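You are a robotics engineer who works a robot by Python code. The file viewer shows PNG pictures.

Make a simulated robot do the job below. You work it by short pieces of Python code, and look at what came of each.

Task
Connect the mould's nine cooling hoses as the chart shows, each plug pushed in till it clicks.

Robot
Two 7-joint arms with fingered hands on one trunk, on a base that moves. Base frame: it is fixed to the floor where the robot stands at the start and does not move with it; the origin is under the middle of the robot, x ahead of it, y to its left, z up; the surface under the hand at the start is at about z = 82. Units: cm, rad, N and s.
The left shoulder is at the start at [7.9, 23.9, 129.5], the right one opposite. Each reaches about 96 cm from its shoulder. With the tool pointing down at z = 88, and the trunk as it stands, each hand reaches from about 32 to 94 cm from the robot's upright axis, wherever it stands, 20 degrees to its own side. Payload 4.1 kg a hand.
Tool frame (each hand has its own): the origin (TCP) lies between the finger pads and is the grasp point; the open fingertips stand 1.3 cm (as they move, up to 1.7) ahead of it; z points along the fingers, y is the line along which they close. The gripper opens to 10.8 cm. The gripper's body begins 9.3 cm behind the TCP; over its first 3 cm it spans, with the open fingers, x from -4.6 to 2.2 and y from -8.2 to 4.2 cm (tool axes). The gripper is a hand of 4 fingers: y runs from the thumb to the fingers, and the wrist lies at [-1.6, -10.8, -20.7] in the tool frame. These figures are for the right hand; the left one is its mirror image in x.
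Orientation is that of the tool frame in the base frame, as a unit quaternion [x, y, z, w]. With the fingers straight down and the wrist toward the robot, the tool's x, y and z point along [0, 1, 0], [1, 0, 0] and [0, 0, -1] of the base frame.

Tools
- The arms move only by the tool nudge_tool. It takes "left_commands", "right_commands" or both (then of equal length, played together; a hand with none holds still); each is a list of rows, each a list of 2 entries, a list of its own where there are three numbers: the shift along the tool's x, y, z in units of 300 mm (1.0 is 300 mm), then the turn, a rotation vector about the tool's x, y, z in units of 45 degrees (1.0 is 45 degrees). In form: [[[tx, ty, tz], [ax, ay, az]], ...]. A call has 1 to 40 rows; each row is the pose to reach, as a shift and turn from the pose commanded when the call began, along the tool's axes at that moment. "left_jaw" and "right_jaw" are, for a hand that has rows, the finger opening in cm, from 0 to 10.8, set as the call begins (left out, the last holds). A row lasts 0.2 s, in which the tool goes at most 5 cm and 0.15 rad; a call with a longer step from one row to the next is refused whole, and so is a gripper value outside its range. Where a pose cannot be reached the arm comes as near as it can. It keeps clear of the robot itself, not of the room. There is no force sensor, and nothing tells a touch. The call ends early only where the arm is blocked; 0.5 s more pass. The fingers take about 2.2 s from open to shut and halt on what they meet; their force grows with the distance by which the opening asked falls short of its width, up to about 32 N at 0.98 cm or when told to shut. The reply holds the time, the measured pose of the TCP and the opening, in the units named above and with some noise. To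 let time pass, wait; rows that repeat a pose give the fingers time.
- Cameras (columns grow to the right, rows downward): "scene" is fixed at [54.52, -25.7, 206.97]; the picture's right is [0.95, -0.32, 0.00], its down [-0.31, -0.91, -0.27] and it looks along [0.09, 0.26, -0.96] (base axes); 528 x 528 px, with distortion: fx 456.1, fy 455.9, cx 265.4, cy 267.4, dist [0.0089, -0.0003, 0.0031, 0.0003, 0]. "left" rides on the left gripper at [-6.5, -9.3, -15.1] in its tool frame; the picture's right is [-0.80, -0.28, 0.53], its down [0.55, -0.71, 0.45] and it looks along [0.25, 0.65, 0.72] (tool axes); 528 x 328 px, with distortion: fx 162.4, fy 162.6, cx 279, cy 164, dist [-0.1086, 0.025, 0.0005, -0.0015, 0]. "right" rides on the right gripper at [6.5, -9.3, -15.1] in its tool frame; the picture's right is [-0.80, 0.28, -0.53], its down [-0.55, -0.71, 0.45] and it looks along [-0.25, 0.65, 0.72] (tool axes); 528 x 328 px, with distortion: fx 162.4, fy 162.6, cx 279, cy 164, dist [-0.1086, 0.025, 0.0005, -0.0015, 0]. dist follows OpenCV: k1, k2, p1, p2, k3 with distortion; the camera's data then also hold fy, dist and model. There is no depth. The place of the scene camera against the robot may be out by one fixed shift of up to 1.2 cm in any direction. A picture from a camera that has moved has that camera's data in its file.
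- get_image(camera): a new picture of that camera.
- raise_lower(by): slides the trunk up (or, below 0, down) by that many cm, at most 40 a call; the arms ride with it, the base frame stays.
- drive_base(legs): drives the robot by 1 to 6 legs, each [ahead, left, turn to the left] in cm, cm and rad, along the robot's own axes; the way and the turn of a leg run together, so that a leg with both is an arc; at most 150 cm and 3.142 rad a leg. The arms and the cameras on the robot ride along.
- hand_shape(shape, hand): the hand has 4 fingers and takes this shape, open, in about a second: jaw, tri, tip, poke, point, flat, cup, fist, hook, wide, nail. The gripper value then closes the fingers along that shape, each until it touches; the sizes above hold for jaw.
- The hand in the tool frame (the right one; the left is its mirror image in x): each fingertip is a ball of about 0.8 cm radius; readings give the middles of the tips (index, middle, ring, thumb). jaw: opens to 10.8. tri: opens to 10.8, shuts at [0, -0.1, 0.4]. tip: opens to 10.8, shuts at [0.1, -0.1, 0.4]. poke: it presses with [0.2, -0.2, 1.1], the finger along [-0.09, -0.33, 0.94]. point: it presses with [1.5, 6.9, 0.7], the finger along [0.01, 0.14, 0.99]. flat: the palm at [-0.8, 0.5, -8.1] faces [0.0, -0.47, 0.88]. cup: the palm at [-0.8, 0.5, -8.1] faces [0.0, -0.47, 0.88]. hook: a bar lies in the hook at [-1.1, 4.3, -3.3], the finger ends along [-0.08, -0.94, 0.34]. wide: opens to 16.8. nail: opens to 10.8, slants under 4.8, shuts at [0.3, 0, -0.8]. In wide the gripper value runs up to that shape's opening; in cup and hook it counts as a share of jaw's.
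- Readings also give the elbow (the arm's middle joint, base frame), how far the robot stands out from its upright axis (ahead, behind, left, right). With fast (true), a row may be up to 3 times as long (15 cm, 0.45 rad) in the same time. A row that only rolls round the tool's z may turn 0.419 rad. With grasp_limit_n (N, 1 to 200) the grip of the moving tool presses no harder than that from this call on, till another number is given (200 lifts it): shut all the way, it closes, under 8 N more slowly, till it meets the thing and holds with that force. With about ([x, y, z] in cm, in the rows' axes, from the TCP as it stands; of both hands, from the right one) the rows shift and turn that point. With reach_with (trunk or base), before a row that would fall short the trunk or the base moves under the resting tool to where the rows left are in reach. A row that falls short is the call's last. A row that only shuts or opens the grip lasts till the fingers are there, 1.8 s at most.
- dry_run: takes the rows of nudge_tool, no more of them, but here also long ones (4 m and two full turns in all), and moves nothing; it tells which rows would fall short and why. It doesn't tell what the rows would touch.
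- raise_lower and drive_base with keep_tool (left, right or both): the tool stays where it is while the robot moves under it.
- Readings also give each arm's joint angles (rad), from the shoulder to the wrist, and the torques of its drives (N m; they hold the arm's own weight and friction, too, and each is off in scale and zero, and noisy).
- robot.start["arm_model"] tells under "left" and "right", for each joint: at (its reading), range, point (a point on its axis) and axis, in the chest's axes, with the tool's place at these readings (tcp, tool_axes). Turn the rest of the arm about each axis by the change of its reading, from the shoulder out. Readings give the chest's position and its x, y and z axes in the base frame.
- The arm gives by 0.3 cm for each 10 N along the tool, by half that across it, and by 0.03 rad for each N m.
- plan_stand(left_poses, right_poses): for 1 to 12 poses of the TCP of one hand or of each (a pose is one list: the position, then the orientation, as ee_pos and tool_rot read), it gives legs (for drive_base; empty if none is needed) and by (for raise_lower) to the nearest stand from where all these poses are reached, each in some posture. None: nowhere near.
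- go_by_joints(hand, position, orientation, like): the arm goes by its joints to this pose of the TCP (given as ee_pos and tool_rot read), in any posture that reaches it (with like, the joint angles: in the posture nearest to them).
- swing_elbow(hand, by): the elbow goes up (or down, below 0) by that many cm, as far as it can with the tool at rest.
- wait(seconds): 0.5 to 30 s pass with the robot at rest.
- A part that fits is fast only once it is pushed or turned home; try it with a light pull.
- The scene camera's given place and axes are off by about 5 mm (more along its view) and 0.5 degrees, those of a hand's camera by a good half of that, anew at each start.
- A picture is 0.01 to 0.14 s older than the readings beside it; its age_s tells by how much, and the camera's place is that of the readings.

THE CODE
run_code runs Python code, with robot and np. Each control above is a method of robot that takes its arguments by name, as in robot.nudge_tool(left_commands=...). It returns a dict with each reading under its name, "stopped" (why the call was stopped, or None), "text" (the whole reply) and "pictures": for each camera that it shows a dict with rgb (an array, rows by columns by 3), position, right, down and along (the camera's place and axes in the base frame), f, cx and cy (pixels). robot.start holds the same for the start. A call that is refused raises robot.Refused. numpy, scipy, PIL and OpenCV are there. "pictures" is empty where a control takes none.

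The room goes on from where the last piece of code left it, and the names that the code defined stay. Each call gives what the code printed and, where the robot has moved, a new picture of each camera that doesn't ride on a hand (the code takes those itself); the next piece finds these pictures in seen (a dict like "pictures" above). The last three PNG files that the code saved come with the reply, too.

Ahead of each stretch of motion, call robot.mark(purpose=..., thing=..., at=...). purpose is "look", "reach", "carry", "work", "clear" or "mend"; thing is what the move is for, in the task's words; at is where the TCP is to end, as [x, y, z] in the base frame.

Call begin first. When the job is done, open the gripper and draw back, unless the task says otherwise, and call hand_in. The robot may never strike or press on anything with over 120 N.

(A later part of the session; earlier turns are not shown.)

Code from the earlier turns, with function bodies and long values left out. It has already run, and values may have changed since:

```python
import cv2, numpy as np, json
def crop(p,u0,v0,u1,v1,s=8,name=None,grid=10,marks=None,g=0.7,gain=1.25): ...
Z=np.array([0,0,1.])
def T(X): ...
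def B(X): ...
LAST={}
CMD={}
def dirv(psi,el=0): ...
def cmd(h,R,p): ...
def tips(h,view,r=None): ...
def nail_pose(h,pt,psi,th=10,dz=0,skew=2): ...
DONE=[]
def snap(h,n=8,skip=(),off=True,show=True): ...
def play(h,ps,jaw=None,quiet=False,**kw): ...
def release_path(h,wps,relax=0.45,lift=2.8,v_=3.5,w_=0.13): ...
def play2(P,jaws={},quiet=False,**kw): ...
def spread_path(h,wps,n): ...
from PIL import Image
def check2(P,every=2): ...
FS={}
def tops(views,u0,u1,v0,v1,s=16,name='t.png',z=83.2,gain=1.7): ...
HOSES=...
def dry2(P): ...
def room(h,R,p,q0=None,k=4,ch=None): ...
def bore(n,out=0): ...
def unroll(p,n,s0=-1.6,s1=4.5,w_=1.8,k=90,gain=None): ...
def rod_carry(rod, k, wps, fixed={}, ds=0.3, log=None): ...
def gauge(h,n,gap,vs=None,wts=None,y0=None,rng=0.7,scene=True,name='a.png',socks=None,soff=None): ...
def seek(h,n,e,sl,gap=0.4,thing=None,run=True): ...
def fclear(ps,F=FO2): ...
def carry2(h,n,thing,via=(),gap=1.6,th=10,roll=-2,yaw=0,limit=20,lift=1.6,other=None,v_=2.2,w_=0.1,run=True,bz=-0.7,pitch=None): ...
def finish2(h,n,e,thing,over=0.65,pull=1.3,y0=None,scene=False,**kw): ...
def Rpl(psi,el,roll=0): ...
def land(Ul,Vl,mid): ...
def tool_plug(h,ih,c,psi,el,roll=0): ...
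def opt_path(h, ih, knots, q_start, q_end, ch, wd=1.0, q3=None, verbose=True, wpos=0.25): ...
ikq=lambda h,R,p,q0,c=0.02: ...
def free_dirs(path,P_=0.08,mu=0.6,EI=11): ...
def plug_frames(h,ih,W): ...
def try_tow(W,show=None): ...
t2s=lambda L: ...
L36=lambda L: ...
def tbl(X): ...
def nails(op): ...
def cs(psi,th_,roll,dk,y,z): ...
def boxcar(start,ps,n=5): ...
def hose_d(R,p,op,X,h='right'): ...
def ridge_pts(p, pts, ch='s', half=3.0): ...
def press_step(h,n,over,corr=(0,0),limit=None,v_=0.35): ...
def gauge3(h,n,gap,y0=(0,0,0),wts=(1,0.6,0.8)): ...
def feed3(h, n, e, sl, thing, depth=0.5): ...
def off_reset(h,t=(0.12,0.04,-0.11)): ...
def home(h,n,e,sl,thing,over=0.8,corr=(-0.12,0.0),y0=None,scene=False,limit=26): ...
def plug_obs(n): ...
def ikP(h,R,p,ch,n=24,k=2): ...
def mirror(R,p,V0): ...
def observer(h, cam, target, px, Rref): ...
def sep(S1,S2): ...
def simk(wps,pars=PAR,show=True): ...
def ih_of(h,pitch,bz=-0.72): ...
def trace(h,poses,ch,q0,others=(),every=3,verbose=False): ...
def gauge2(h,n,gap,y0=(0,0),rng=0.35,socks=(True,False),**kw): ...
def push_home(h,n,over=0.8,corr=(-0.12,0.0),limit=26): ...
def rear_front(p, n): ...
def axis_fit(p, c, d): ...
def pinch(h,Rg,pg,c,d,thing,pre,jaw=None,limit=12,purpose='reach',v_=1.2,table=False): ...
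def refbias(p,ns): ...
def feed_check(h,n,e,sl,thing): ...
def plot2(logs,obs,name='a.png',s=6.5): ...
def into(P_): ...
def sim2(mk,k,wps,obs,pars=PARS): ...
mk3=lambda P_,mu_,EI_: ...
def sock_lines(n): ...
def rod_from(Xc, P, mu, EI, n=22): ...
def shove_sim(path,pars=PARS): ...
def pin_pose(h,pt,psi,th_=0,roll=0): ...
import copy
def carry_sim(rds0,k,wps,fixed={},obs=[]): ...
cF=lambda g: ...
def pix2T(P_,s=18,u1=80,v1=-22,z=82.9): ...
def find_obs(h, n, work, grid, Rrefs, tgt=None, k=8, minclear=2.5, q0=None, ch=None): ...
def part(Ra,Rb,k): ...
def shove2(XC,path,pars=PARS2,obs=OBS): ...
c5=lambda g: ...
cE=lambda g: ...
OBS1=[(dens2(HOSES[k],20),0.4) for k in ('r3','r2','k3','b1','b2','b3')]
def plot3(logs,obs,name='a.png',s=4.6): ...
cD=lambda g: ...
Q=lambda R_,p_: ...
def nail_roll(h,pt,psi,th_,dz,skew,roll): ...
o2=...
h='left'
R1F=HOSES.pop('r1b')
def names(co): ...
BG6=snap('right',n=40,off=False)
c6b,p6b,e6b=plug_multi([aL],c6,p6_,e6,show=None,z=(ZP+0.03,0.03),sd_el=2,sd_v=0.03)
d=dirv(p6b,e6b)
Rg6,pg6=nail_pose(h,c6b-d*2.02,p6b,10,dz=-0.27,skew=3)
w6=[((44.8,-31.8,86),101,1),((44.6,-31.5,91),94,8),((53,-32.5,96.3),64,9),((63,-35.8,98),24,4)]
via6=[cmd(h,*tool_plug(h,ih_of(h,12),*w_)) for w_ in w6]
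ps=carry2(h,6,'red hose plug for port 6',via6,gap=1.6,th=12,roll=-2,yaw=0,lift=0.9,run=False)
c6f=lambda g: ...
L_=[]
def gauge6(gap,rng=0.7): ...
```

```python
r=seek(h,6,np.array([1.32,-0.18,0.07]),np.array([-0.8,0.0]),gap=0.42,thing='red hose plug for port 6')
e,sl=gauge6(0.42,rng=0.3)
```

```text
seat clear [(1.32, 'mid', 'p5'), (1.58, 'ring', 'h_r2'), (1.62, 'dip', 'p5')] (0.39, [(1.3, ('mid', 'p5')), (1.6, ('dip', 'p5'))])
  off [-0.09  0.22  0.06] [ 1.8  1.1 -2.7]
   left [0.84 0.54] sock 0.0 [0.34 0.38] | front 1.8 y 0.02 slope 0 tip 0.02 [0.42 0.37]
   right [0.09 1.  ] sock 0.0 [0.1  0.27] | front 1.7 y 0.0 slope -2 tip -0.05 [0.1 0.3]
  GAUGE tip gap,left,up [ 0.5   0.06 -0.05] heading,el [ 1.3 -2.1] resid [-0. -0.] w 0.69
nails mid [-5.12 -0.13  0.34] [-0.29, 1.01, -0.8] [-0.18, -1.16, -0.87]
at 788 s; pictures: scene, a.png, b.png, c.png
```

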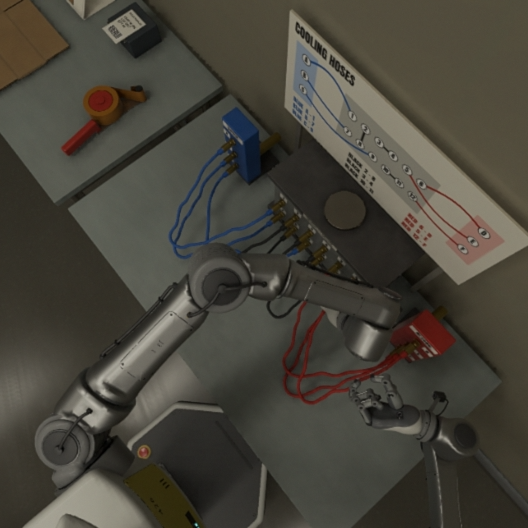

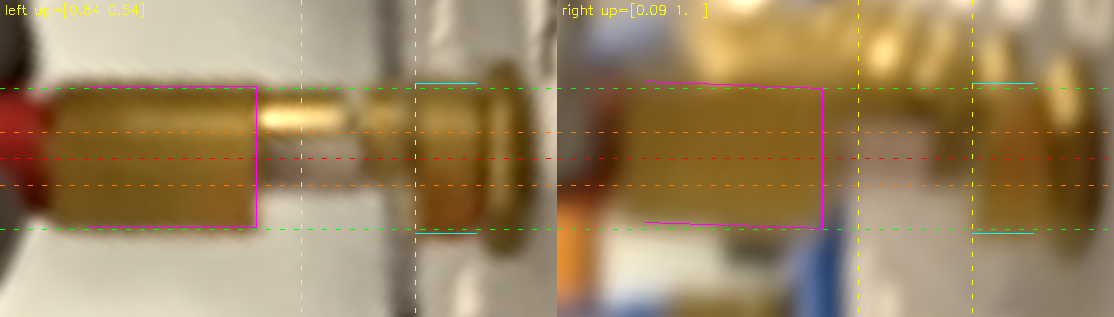

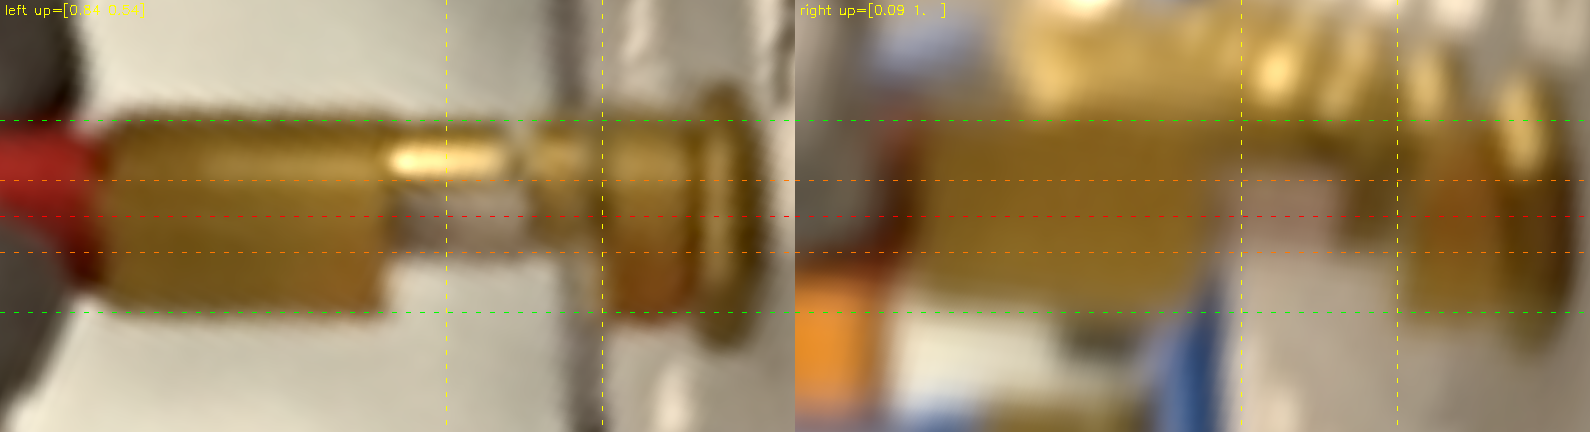

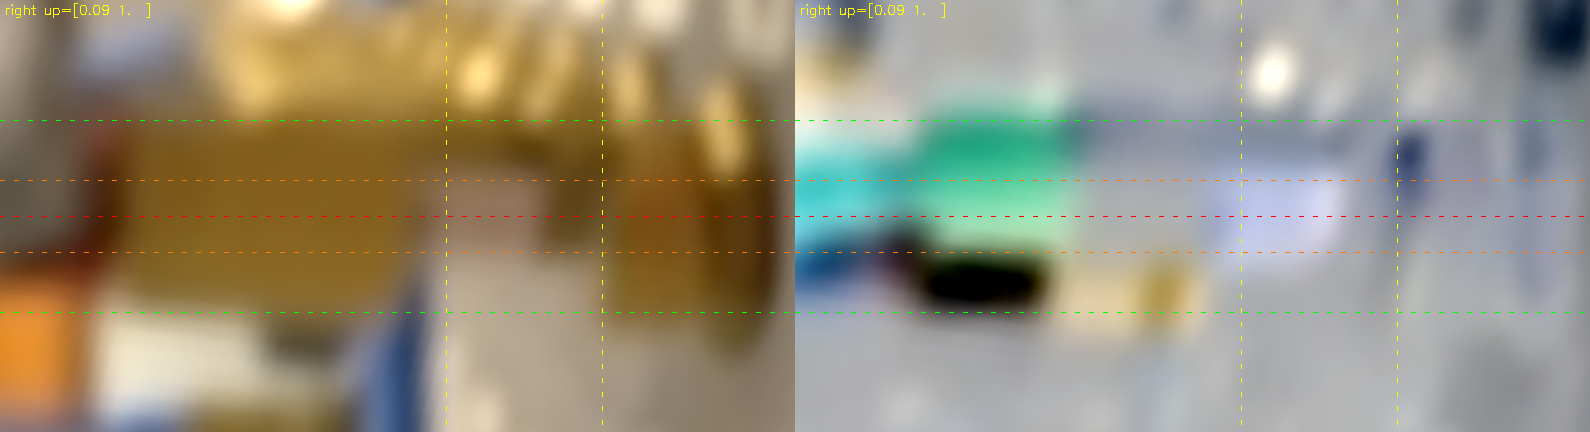

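```python
ok=feed_check(h,6,[0.55,0.01,0.02],[0.0,-0.5],'red hose plug into port 6')
if ok: ok=push_home(h,6,over=1.02,corr=(-0.12,-0.16),limit=27)
print(ok,rear_front(FS['seat'],6))
```

```text
feed F [ 4.1 -0.1 -0.6] lag [-0.07  0.05  0.08] w 0.69
front 0.71 y 0.01 slope 0.0
over 1.02 F [31.1 -1.  -1.2] lag [-0.9  -0.06  0.08] turn [ 0.2  0.1 -0.3] w 0.64 [-0.29, 1.01, -0.8] [-0.18, -1.16, -0.87]
short of seat -0.12
pull F [-11.6   0.1   0.5] lag [ 0.48 -0.   -0.08] gave 0.27 w 0.64
LATCHED
[-0.29, 1.01, -0.8] [-0.18, -1.16, -0.87]
True [ 2.9   0.12 -0.19]
at 793 s; pictures: scene, a.png
```

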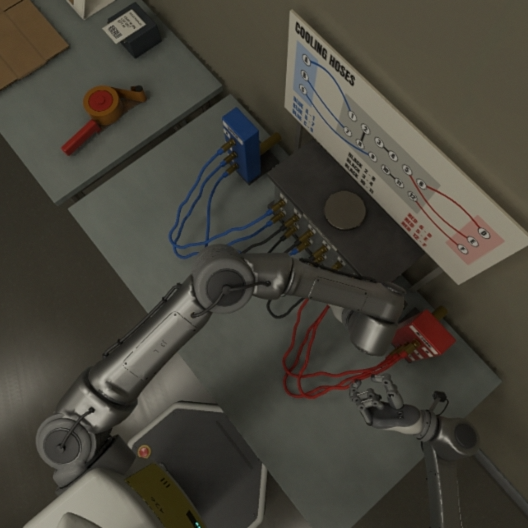

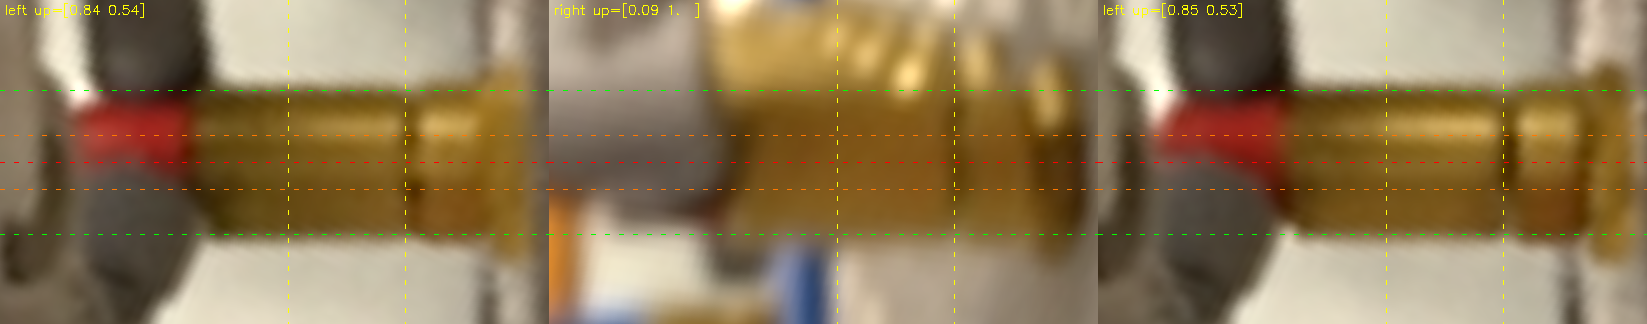

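```python
HOSES['r1']=R1F
R_,p_=CMD['left'];psL_=release_path('left',[(R_,B((62,-33,104))),(R_,B((48,-22,107)))])
Rr_,pr_=CMD['right'];pR=spread_path('right',[(Rr_,B((55,-60,109.5))),(Rr_,B((48,-68,110)))],len(psL_)-5)
P={'left':psL_,'right':[CMD['right']]*6+pR};q=check2(P,every=1);dry2(P)
```

```text
rows 15 margins {'left': np.float64(0.32), 'right': np.float64(0.6)} ik 0.0 {'left': [2.2, 1.1, -2.0, 2.2, -1.5, 1.7, -0.2], 'right': [0.7, 1.3, -1.1, 1.8, -0.0, 1.4, -1.2]}
  arms (5.9, (2, 'w6', 'thumbIP')) [(1.3, ('l', 'dip', 'p6'), 0), (1.3, ('l', 'mid', 'h_r2'), 2), (1.5, ('l', 'ring', 'h_r2'), 2), (2.1, ('l', 'pip', 'p5'), 0), (2.3, ('l', 'thumbIP', 'p6'), 2), (3.0, ('l', 'wrist', 'h_r1'), 0)]
  dry2: every row is in reach
at 793 s; pictures: scene
```

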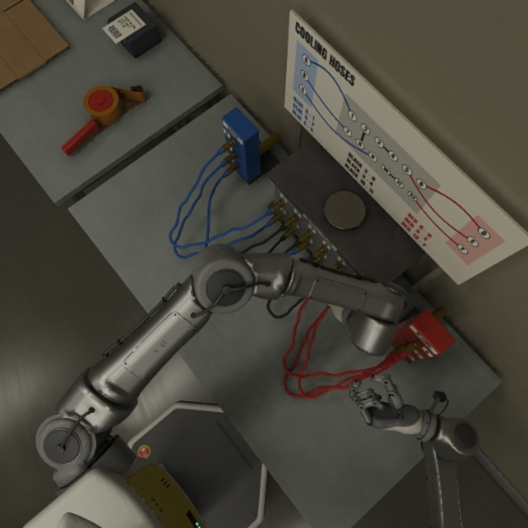

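```python
robot.mark(purpose='clear',thing='red hose plug in port 6',at=psL_[-1][1].round(1).tolist())
r=play('left',psL_[:7],jaw=2.1,quiet=True)
FL=snap('left',n=20,off=False);FR=snap('right',n=12,off=False)
if not r['stopped']: r=play2({'left':psL_[7:],'right':pR},jaws={'left':6.0,'right':6.0})
sc=snap('scene',n=24);aL=snap('left',n=16,off=False);aR=snap('right',n=16,off=False)
crop(sc,150,90,470,420,s=3.4,name='a.png',gain=1.7,grid=0)
Image.fromarray(np.vstack([crop(FL,180,30,420,250,s=4.4,gain=1.8,grid=0),crop(aR,0,0,528,328,s=2,gain=1.8,grid=0)])).save('b.png')
tops([sc],66,84,-62,24,s=18,name='c.png',z=93)
```

```text
left edges 24 24 mad 0.1 corr [-0.09 -0.15 -0.08] [-1.6  0.9  0.4] bias [ 0.2  -0.35]
  right edges 17 3 mad 0.09 corr [-0.05  0.08  0.15] [-3.3 -0.3 -9.2] bias [ 0.56 -0.15]
left t 797.1 T [ 48.04 -21.69 106.74] err [-0.    0.4  -0.25] [ 0.08  0.23 -0.27] [ 0. -2. -3.] w 6.0 tips [0.0, 3.75, -0.22] [0.29, -3.79, -0.28] 
  q [2.11, 1.17, -1.92, 2.2, -1.53, 1.75, -0.23] tau [16.76, 1.07, 6.48, -2.88, 0.52, 0.75, 0.12] chest z 117.3
right t 797.1 T [ 48.11 -67.9  110.12] err [0.08 0.1  0.18] [0.14 0.1  0.06] [-4. -1.  2.] w 6.03 tips [0.03, 3.65, -0.09] [-0.28, -3.83, -0.3] 
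  q [0.75, 1.33, -1.13, 1.84, -0.04, 1.41, -1.17] tau [13.6, 12.15, 8.63, 1.1, 0.57, 0.42, -0.12] chest z 117.3
  left edges 74 0 mad 0.07 corr [ 0.02 -0.11 -0.05] [-0.7  3.1  2. ] bias [0.15 0.  ]
  right edges 33 0 mad 0.07 corr [0.01 0.06 0.19] [-1.1 -3.3 -4.9] bias [0.5 0. ]
at 797 s; pictures: scene, a.png, b.png, c.png
```

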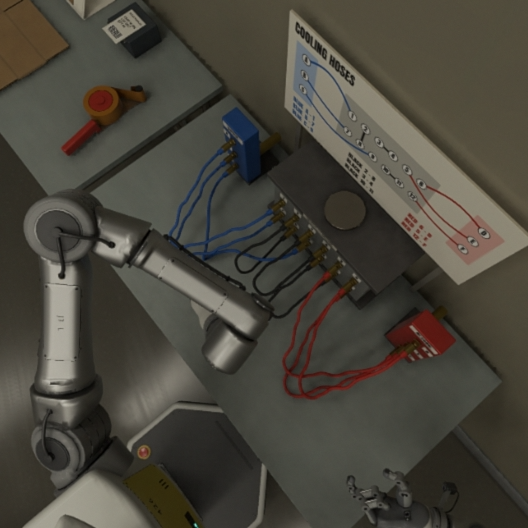

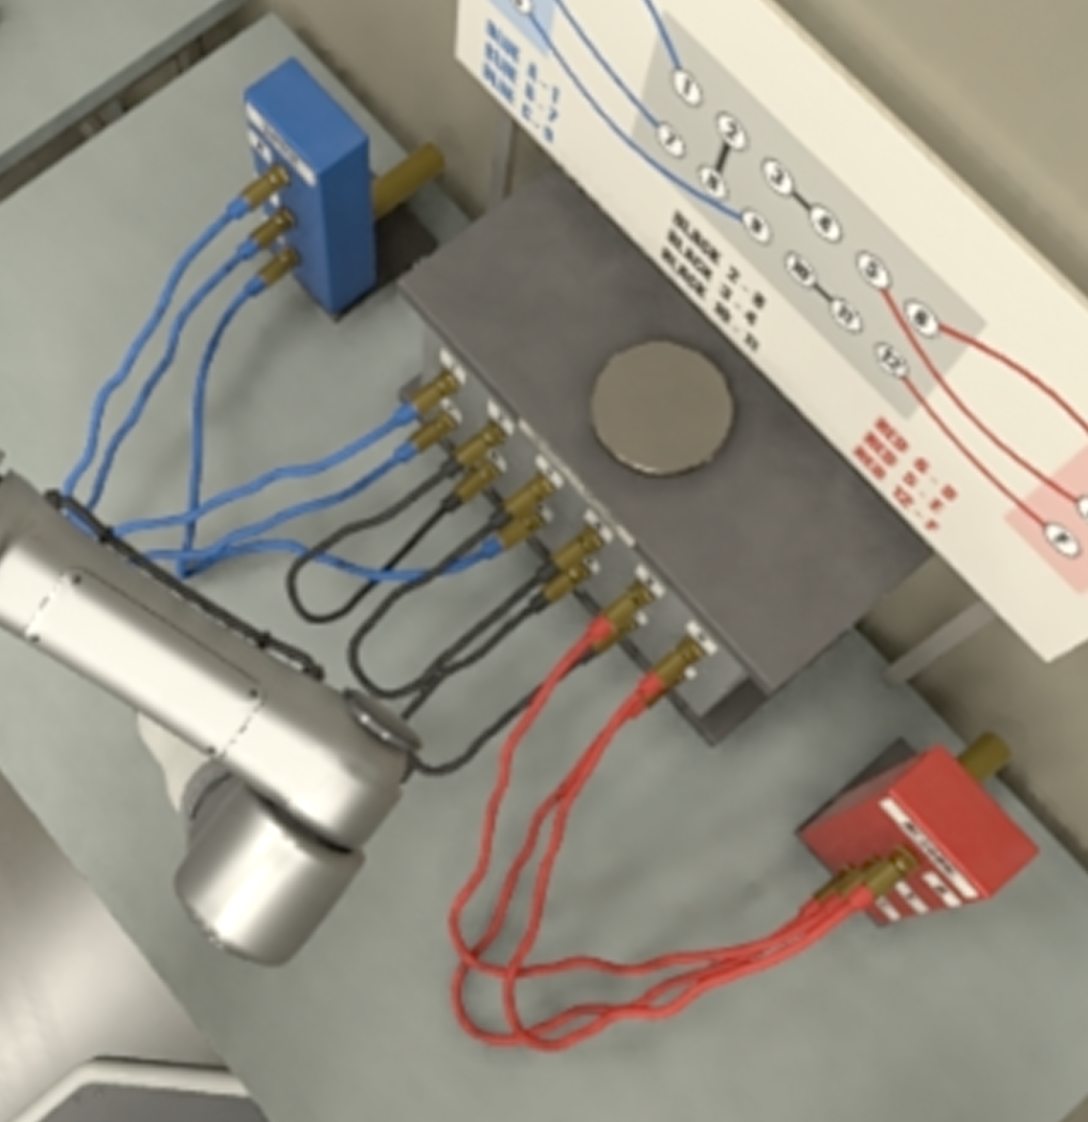

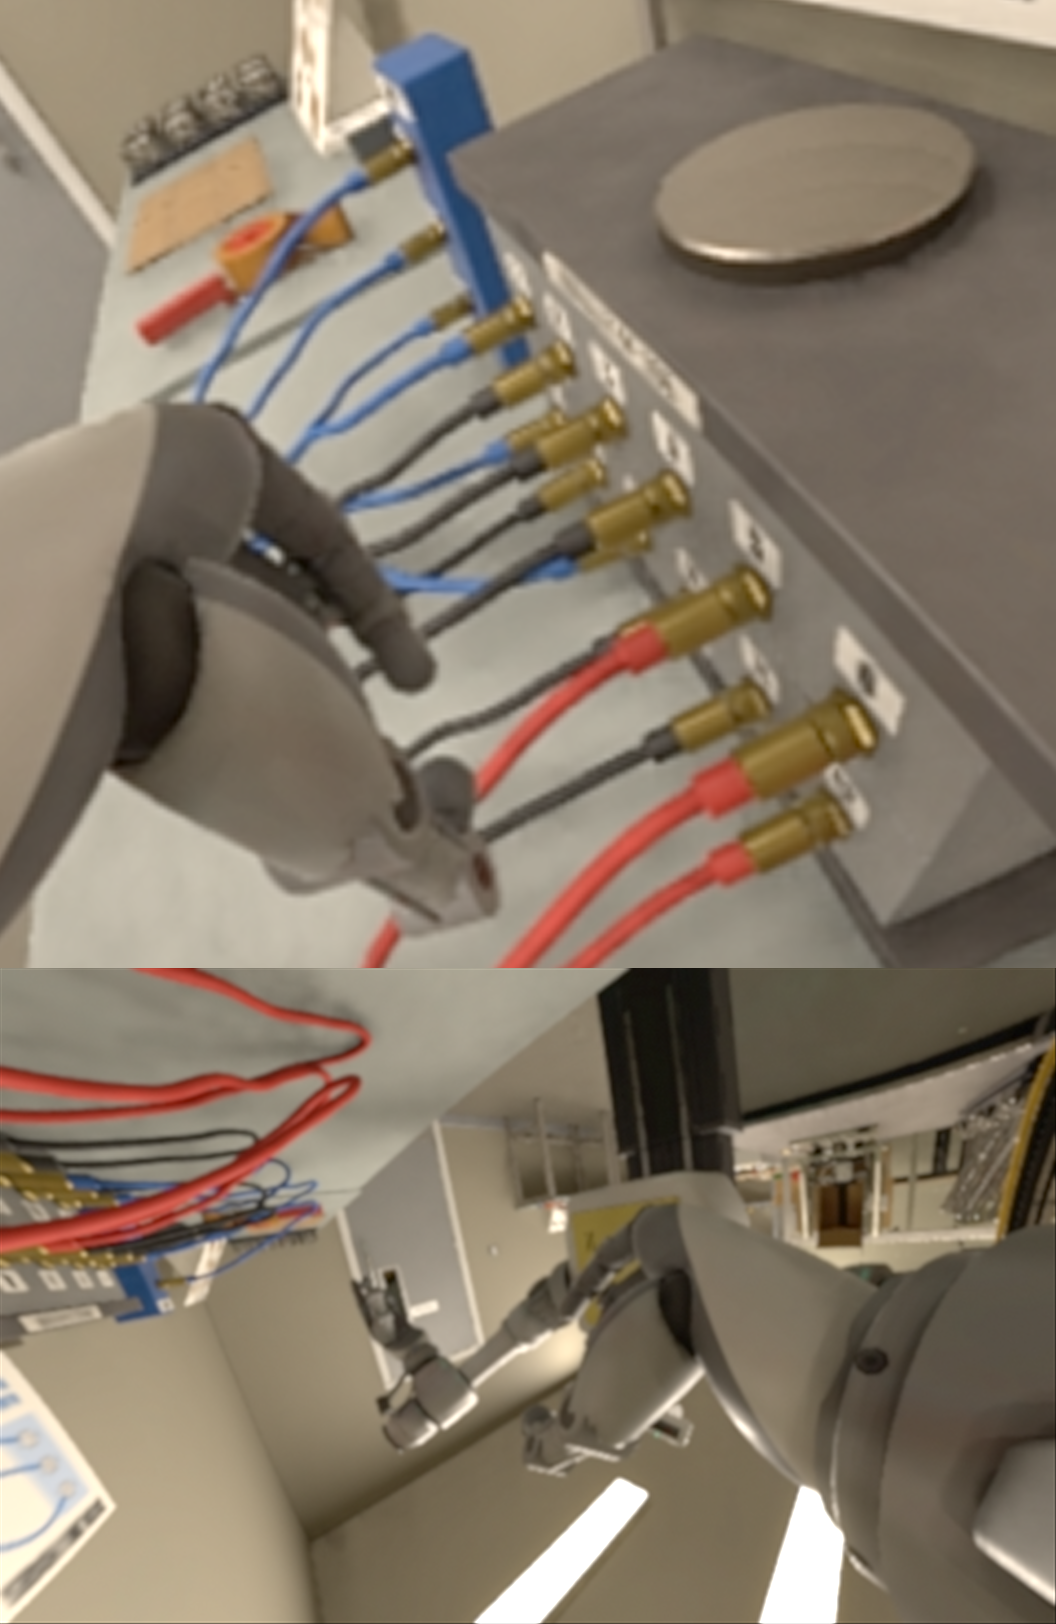

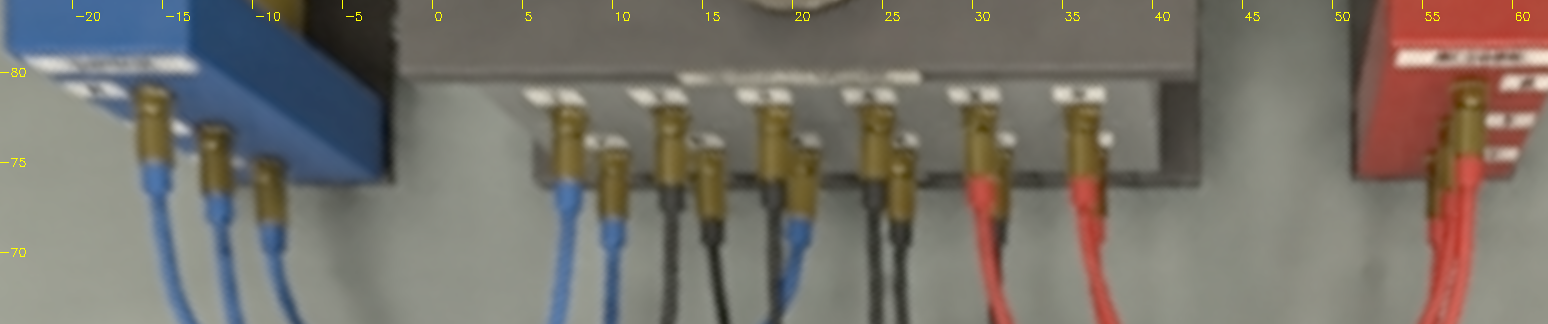

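```python
rows=[]
for lst in ([(FL,n) for n in (1,2,3,4,5,6)],[(sc,7),(FL,8),(sc,9),(sc,10),(FL,11),(FL,12)],[(FL,'A'),(FL,'B'),(FL,'C'),(sc,'D'),(sc,'E'),(sc,'F')]):
    ims=[]
    for p,n in lst:
        im=unroll(p,n,k=48,w_=1.6).copy();cv2.putText(im,str(n),(6,40),0,0.8,(255,255,255),2);ims.append(im)
    rows.append(np.hstack(ims))
Image.fromarray(np.vstack(rows)).save('a.png')
for n in list(range(1,13))+list('ABC'): print(n,rear_front(FL,n) if n not in (5,6,12,7,9,10) else '',rear_front(sc,n))
print(DONE,len(DONE))
```

```text
1 [ 2.56  0.64 -0.03] [ 2.44  0.46 -0.27]
2 [ 2.69  0.44 -0.12] [ 2.63  0.42 -0.2 ]
3 [ 2.48  0.32 -0.07] [ 2.42  0.31 -0.35]
4 [ 2.42  0.26 -0.15] [ 2.4   0.28 -0.35]
5  [ 3.29  0.26 -0.35]
6  [ 3.29  0.17 -0.35]
7  [ 2.45  0.28 -0.35]
8 [ 2.52  0.48 -0.35] [ 2.31  0.32 -0.22]
9  [ 2.44  0.23 -0.19]
10  [ 2.49  0.49 -0.14]
11 [ 2.58  0.3  -0.21] [ 2.29  0.18 -0.35]
12  [ 2.1   0.19 -0.35]
A [ 2.63  0.79 -0.03] [ 2.51  0.45 -0.14]
B [2.61 0.79 0.09] [2.34 0.73 0.  ]
C [ 2.56  0.13 -0.09] [2.34 0.72 0.06]
[11, 10, 8, 9, 2, 'C', 'B', 7, 1, 'A', 3, 4, 'F', 12, 5, 'E', 'D', 6] 18
at 797 s; pictures: a.png
```

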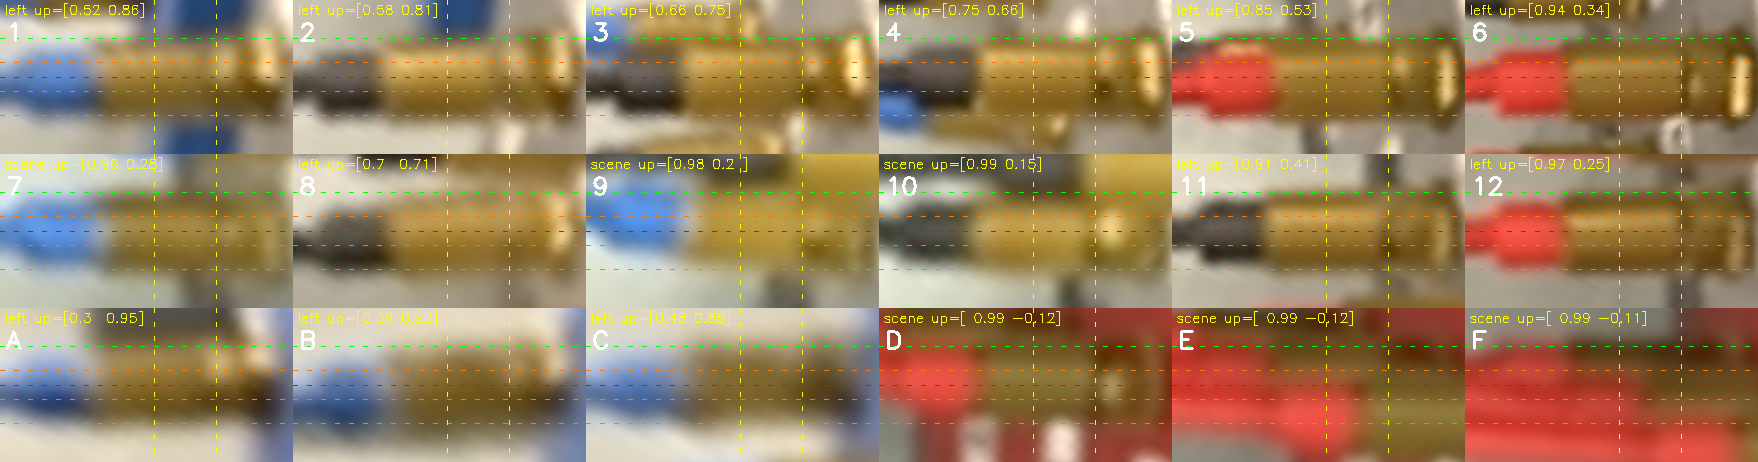

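Request:
hand_in()

```text
Handed in.
```

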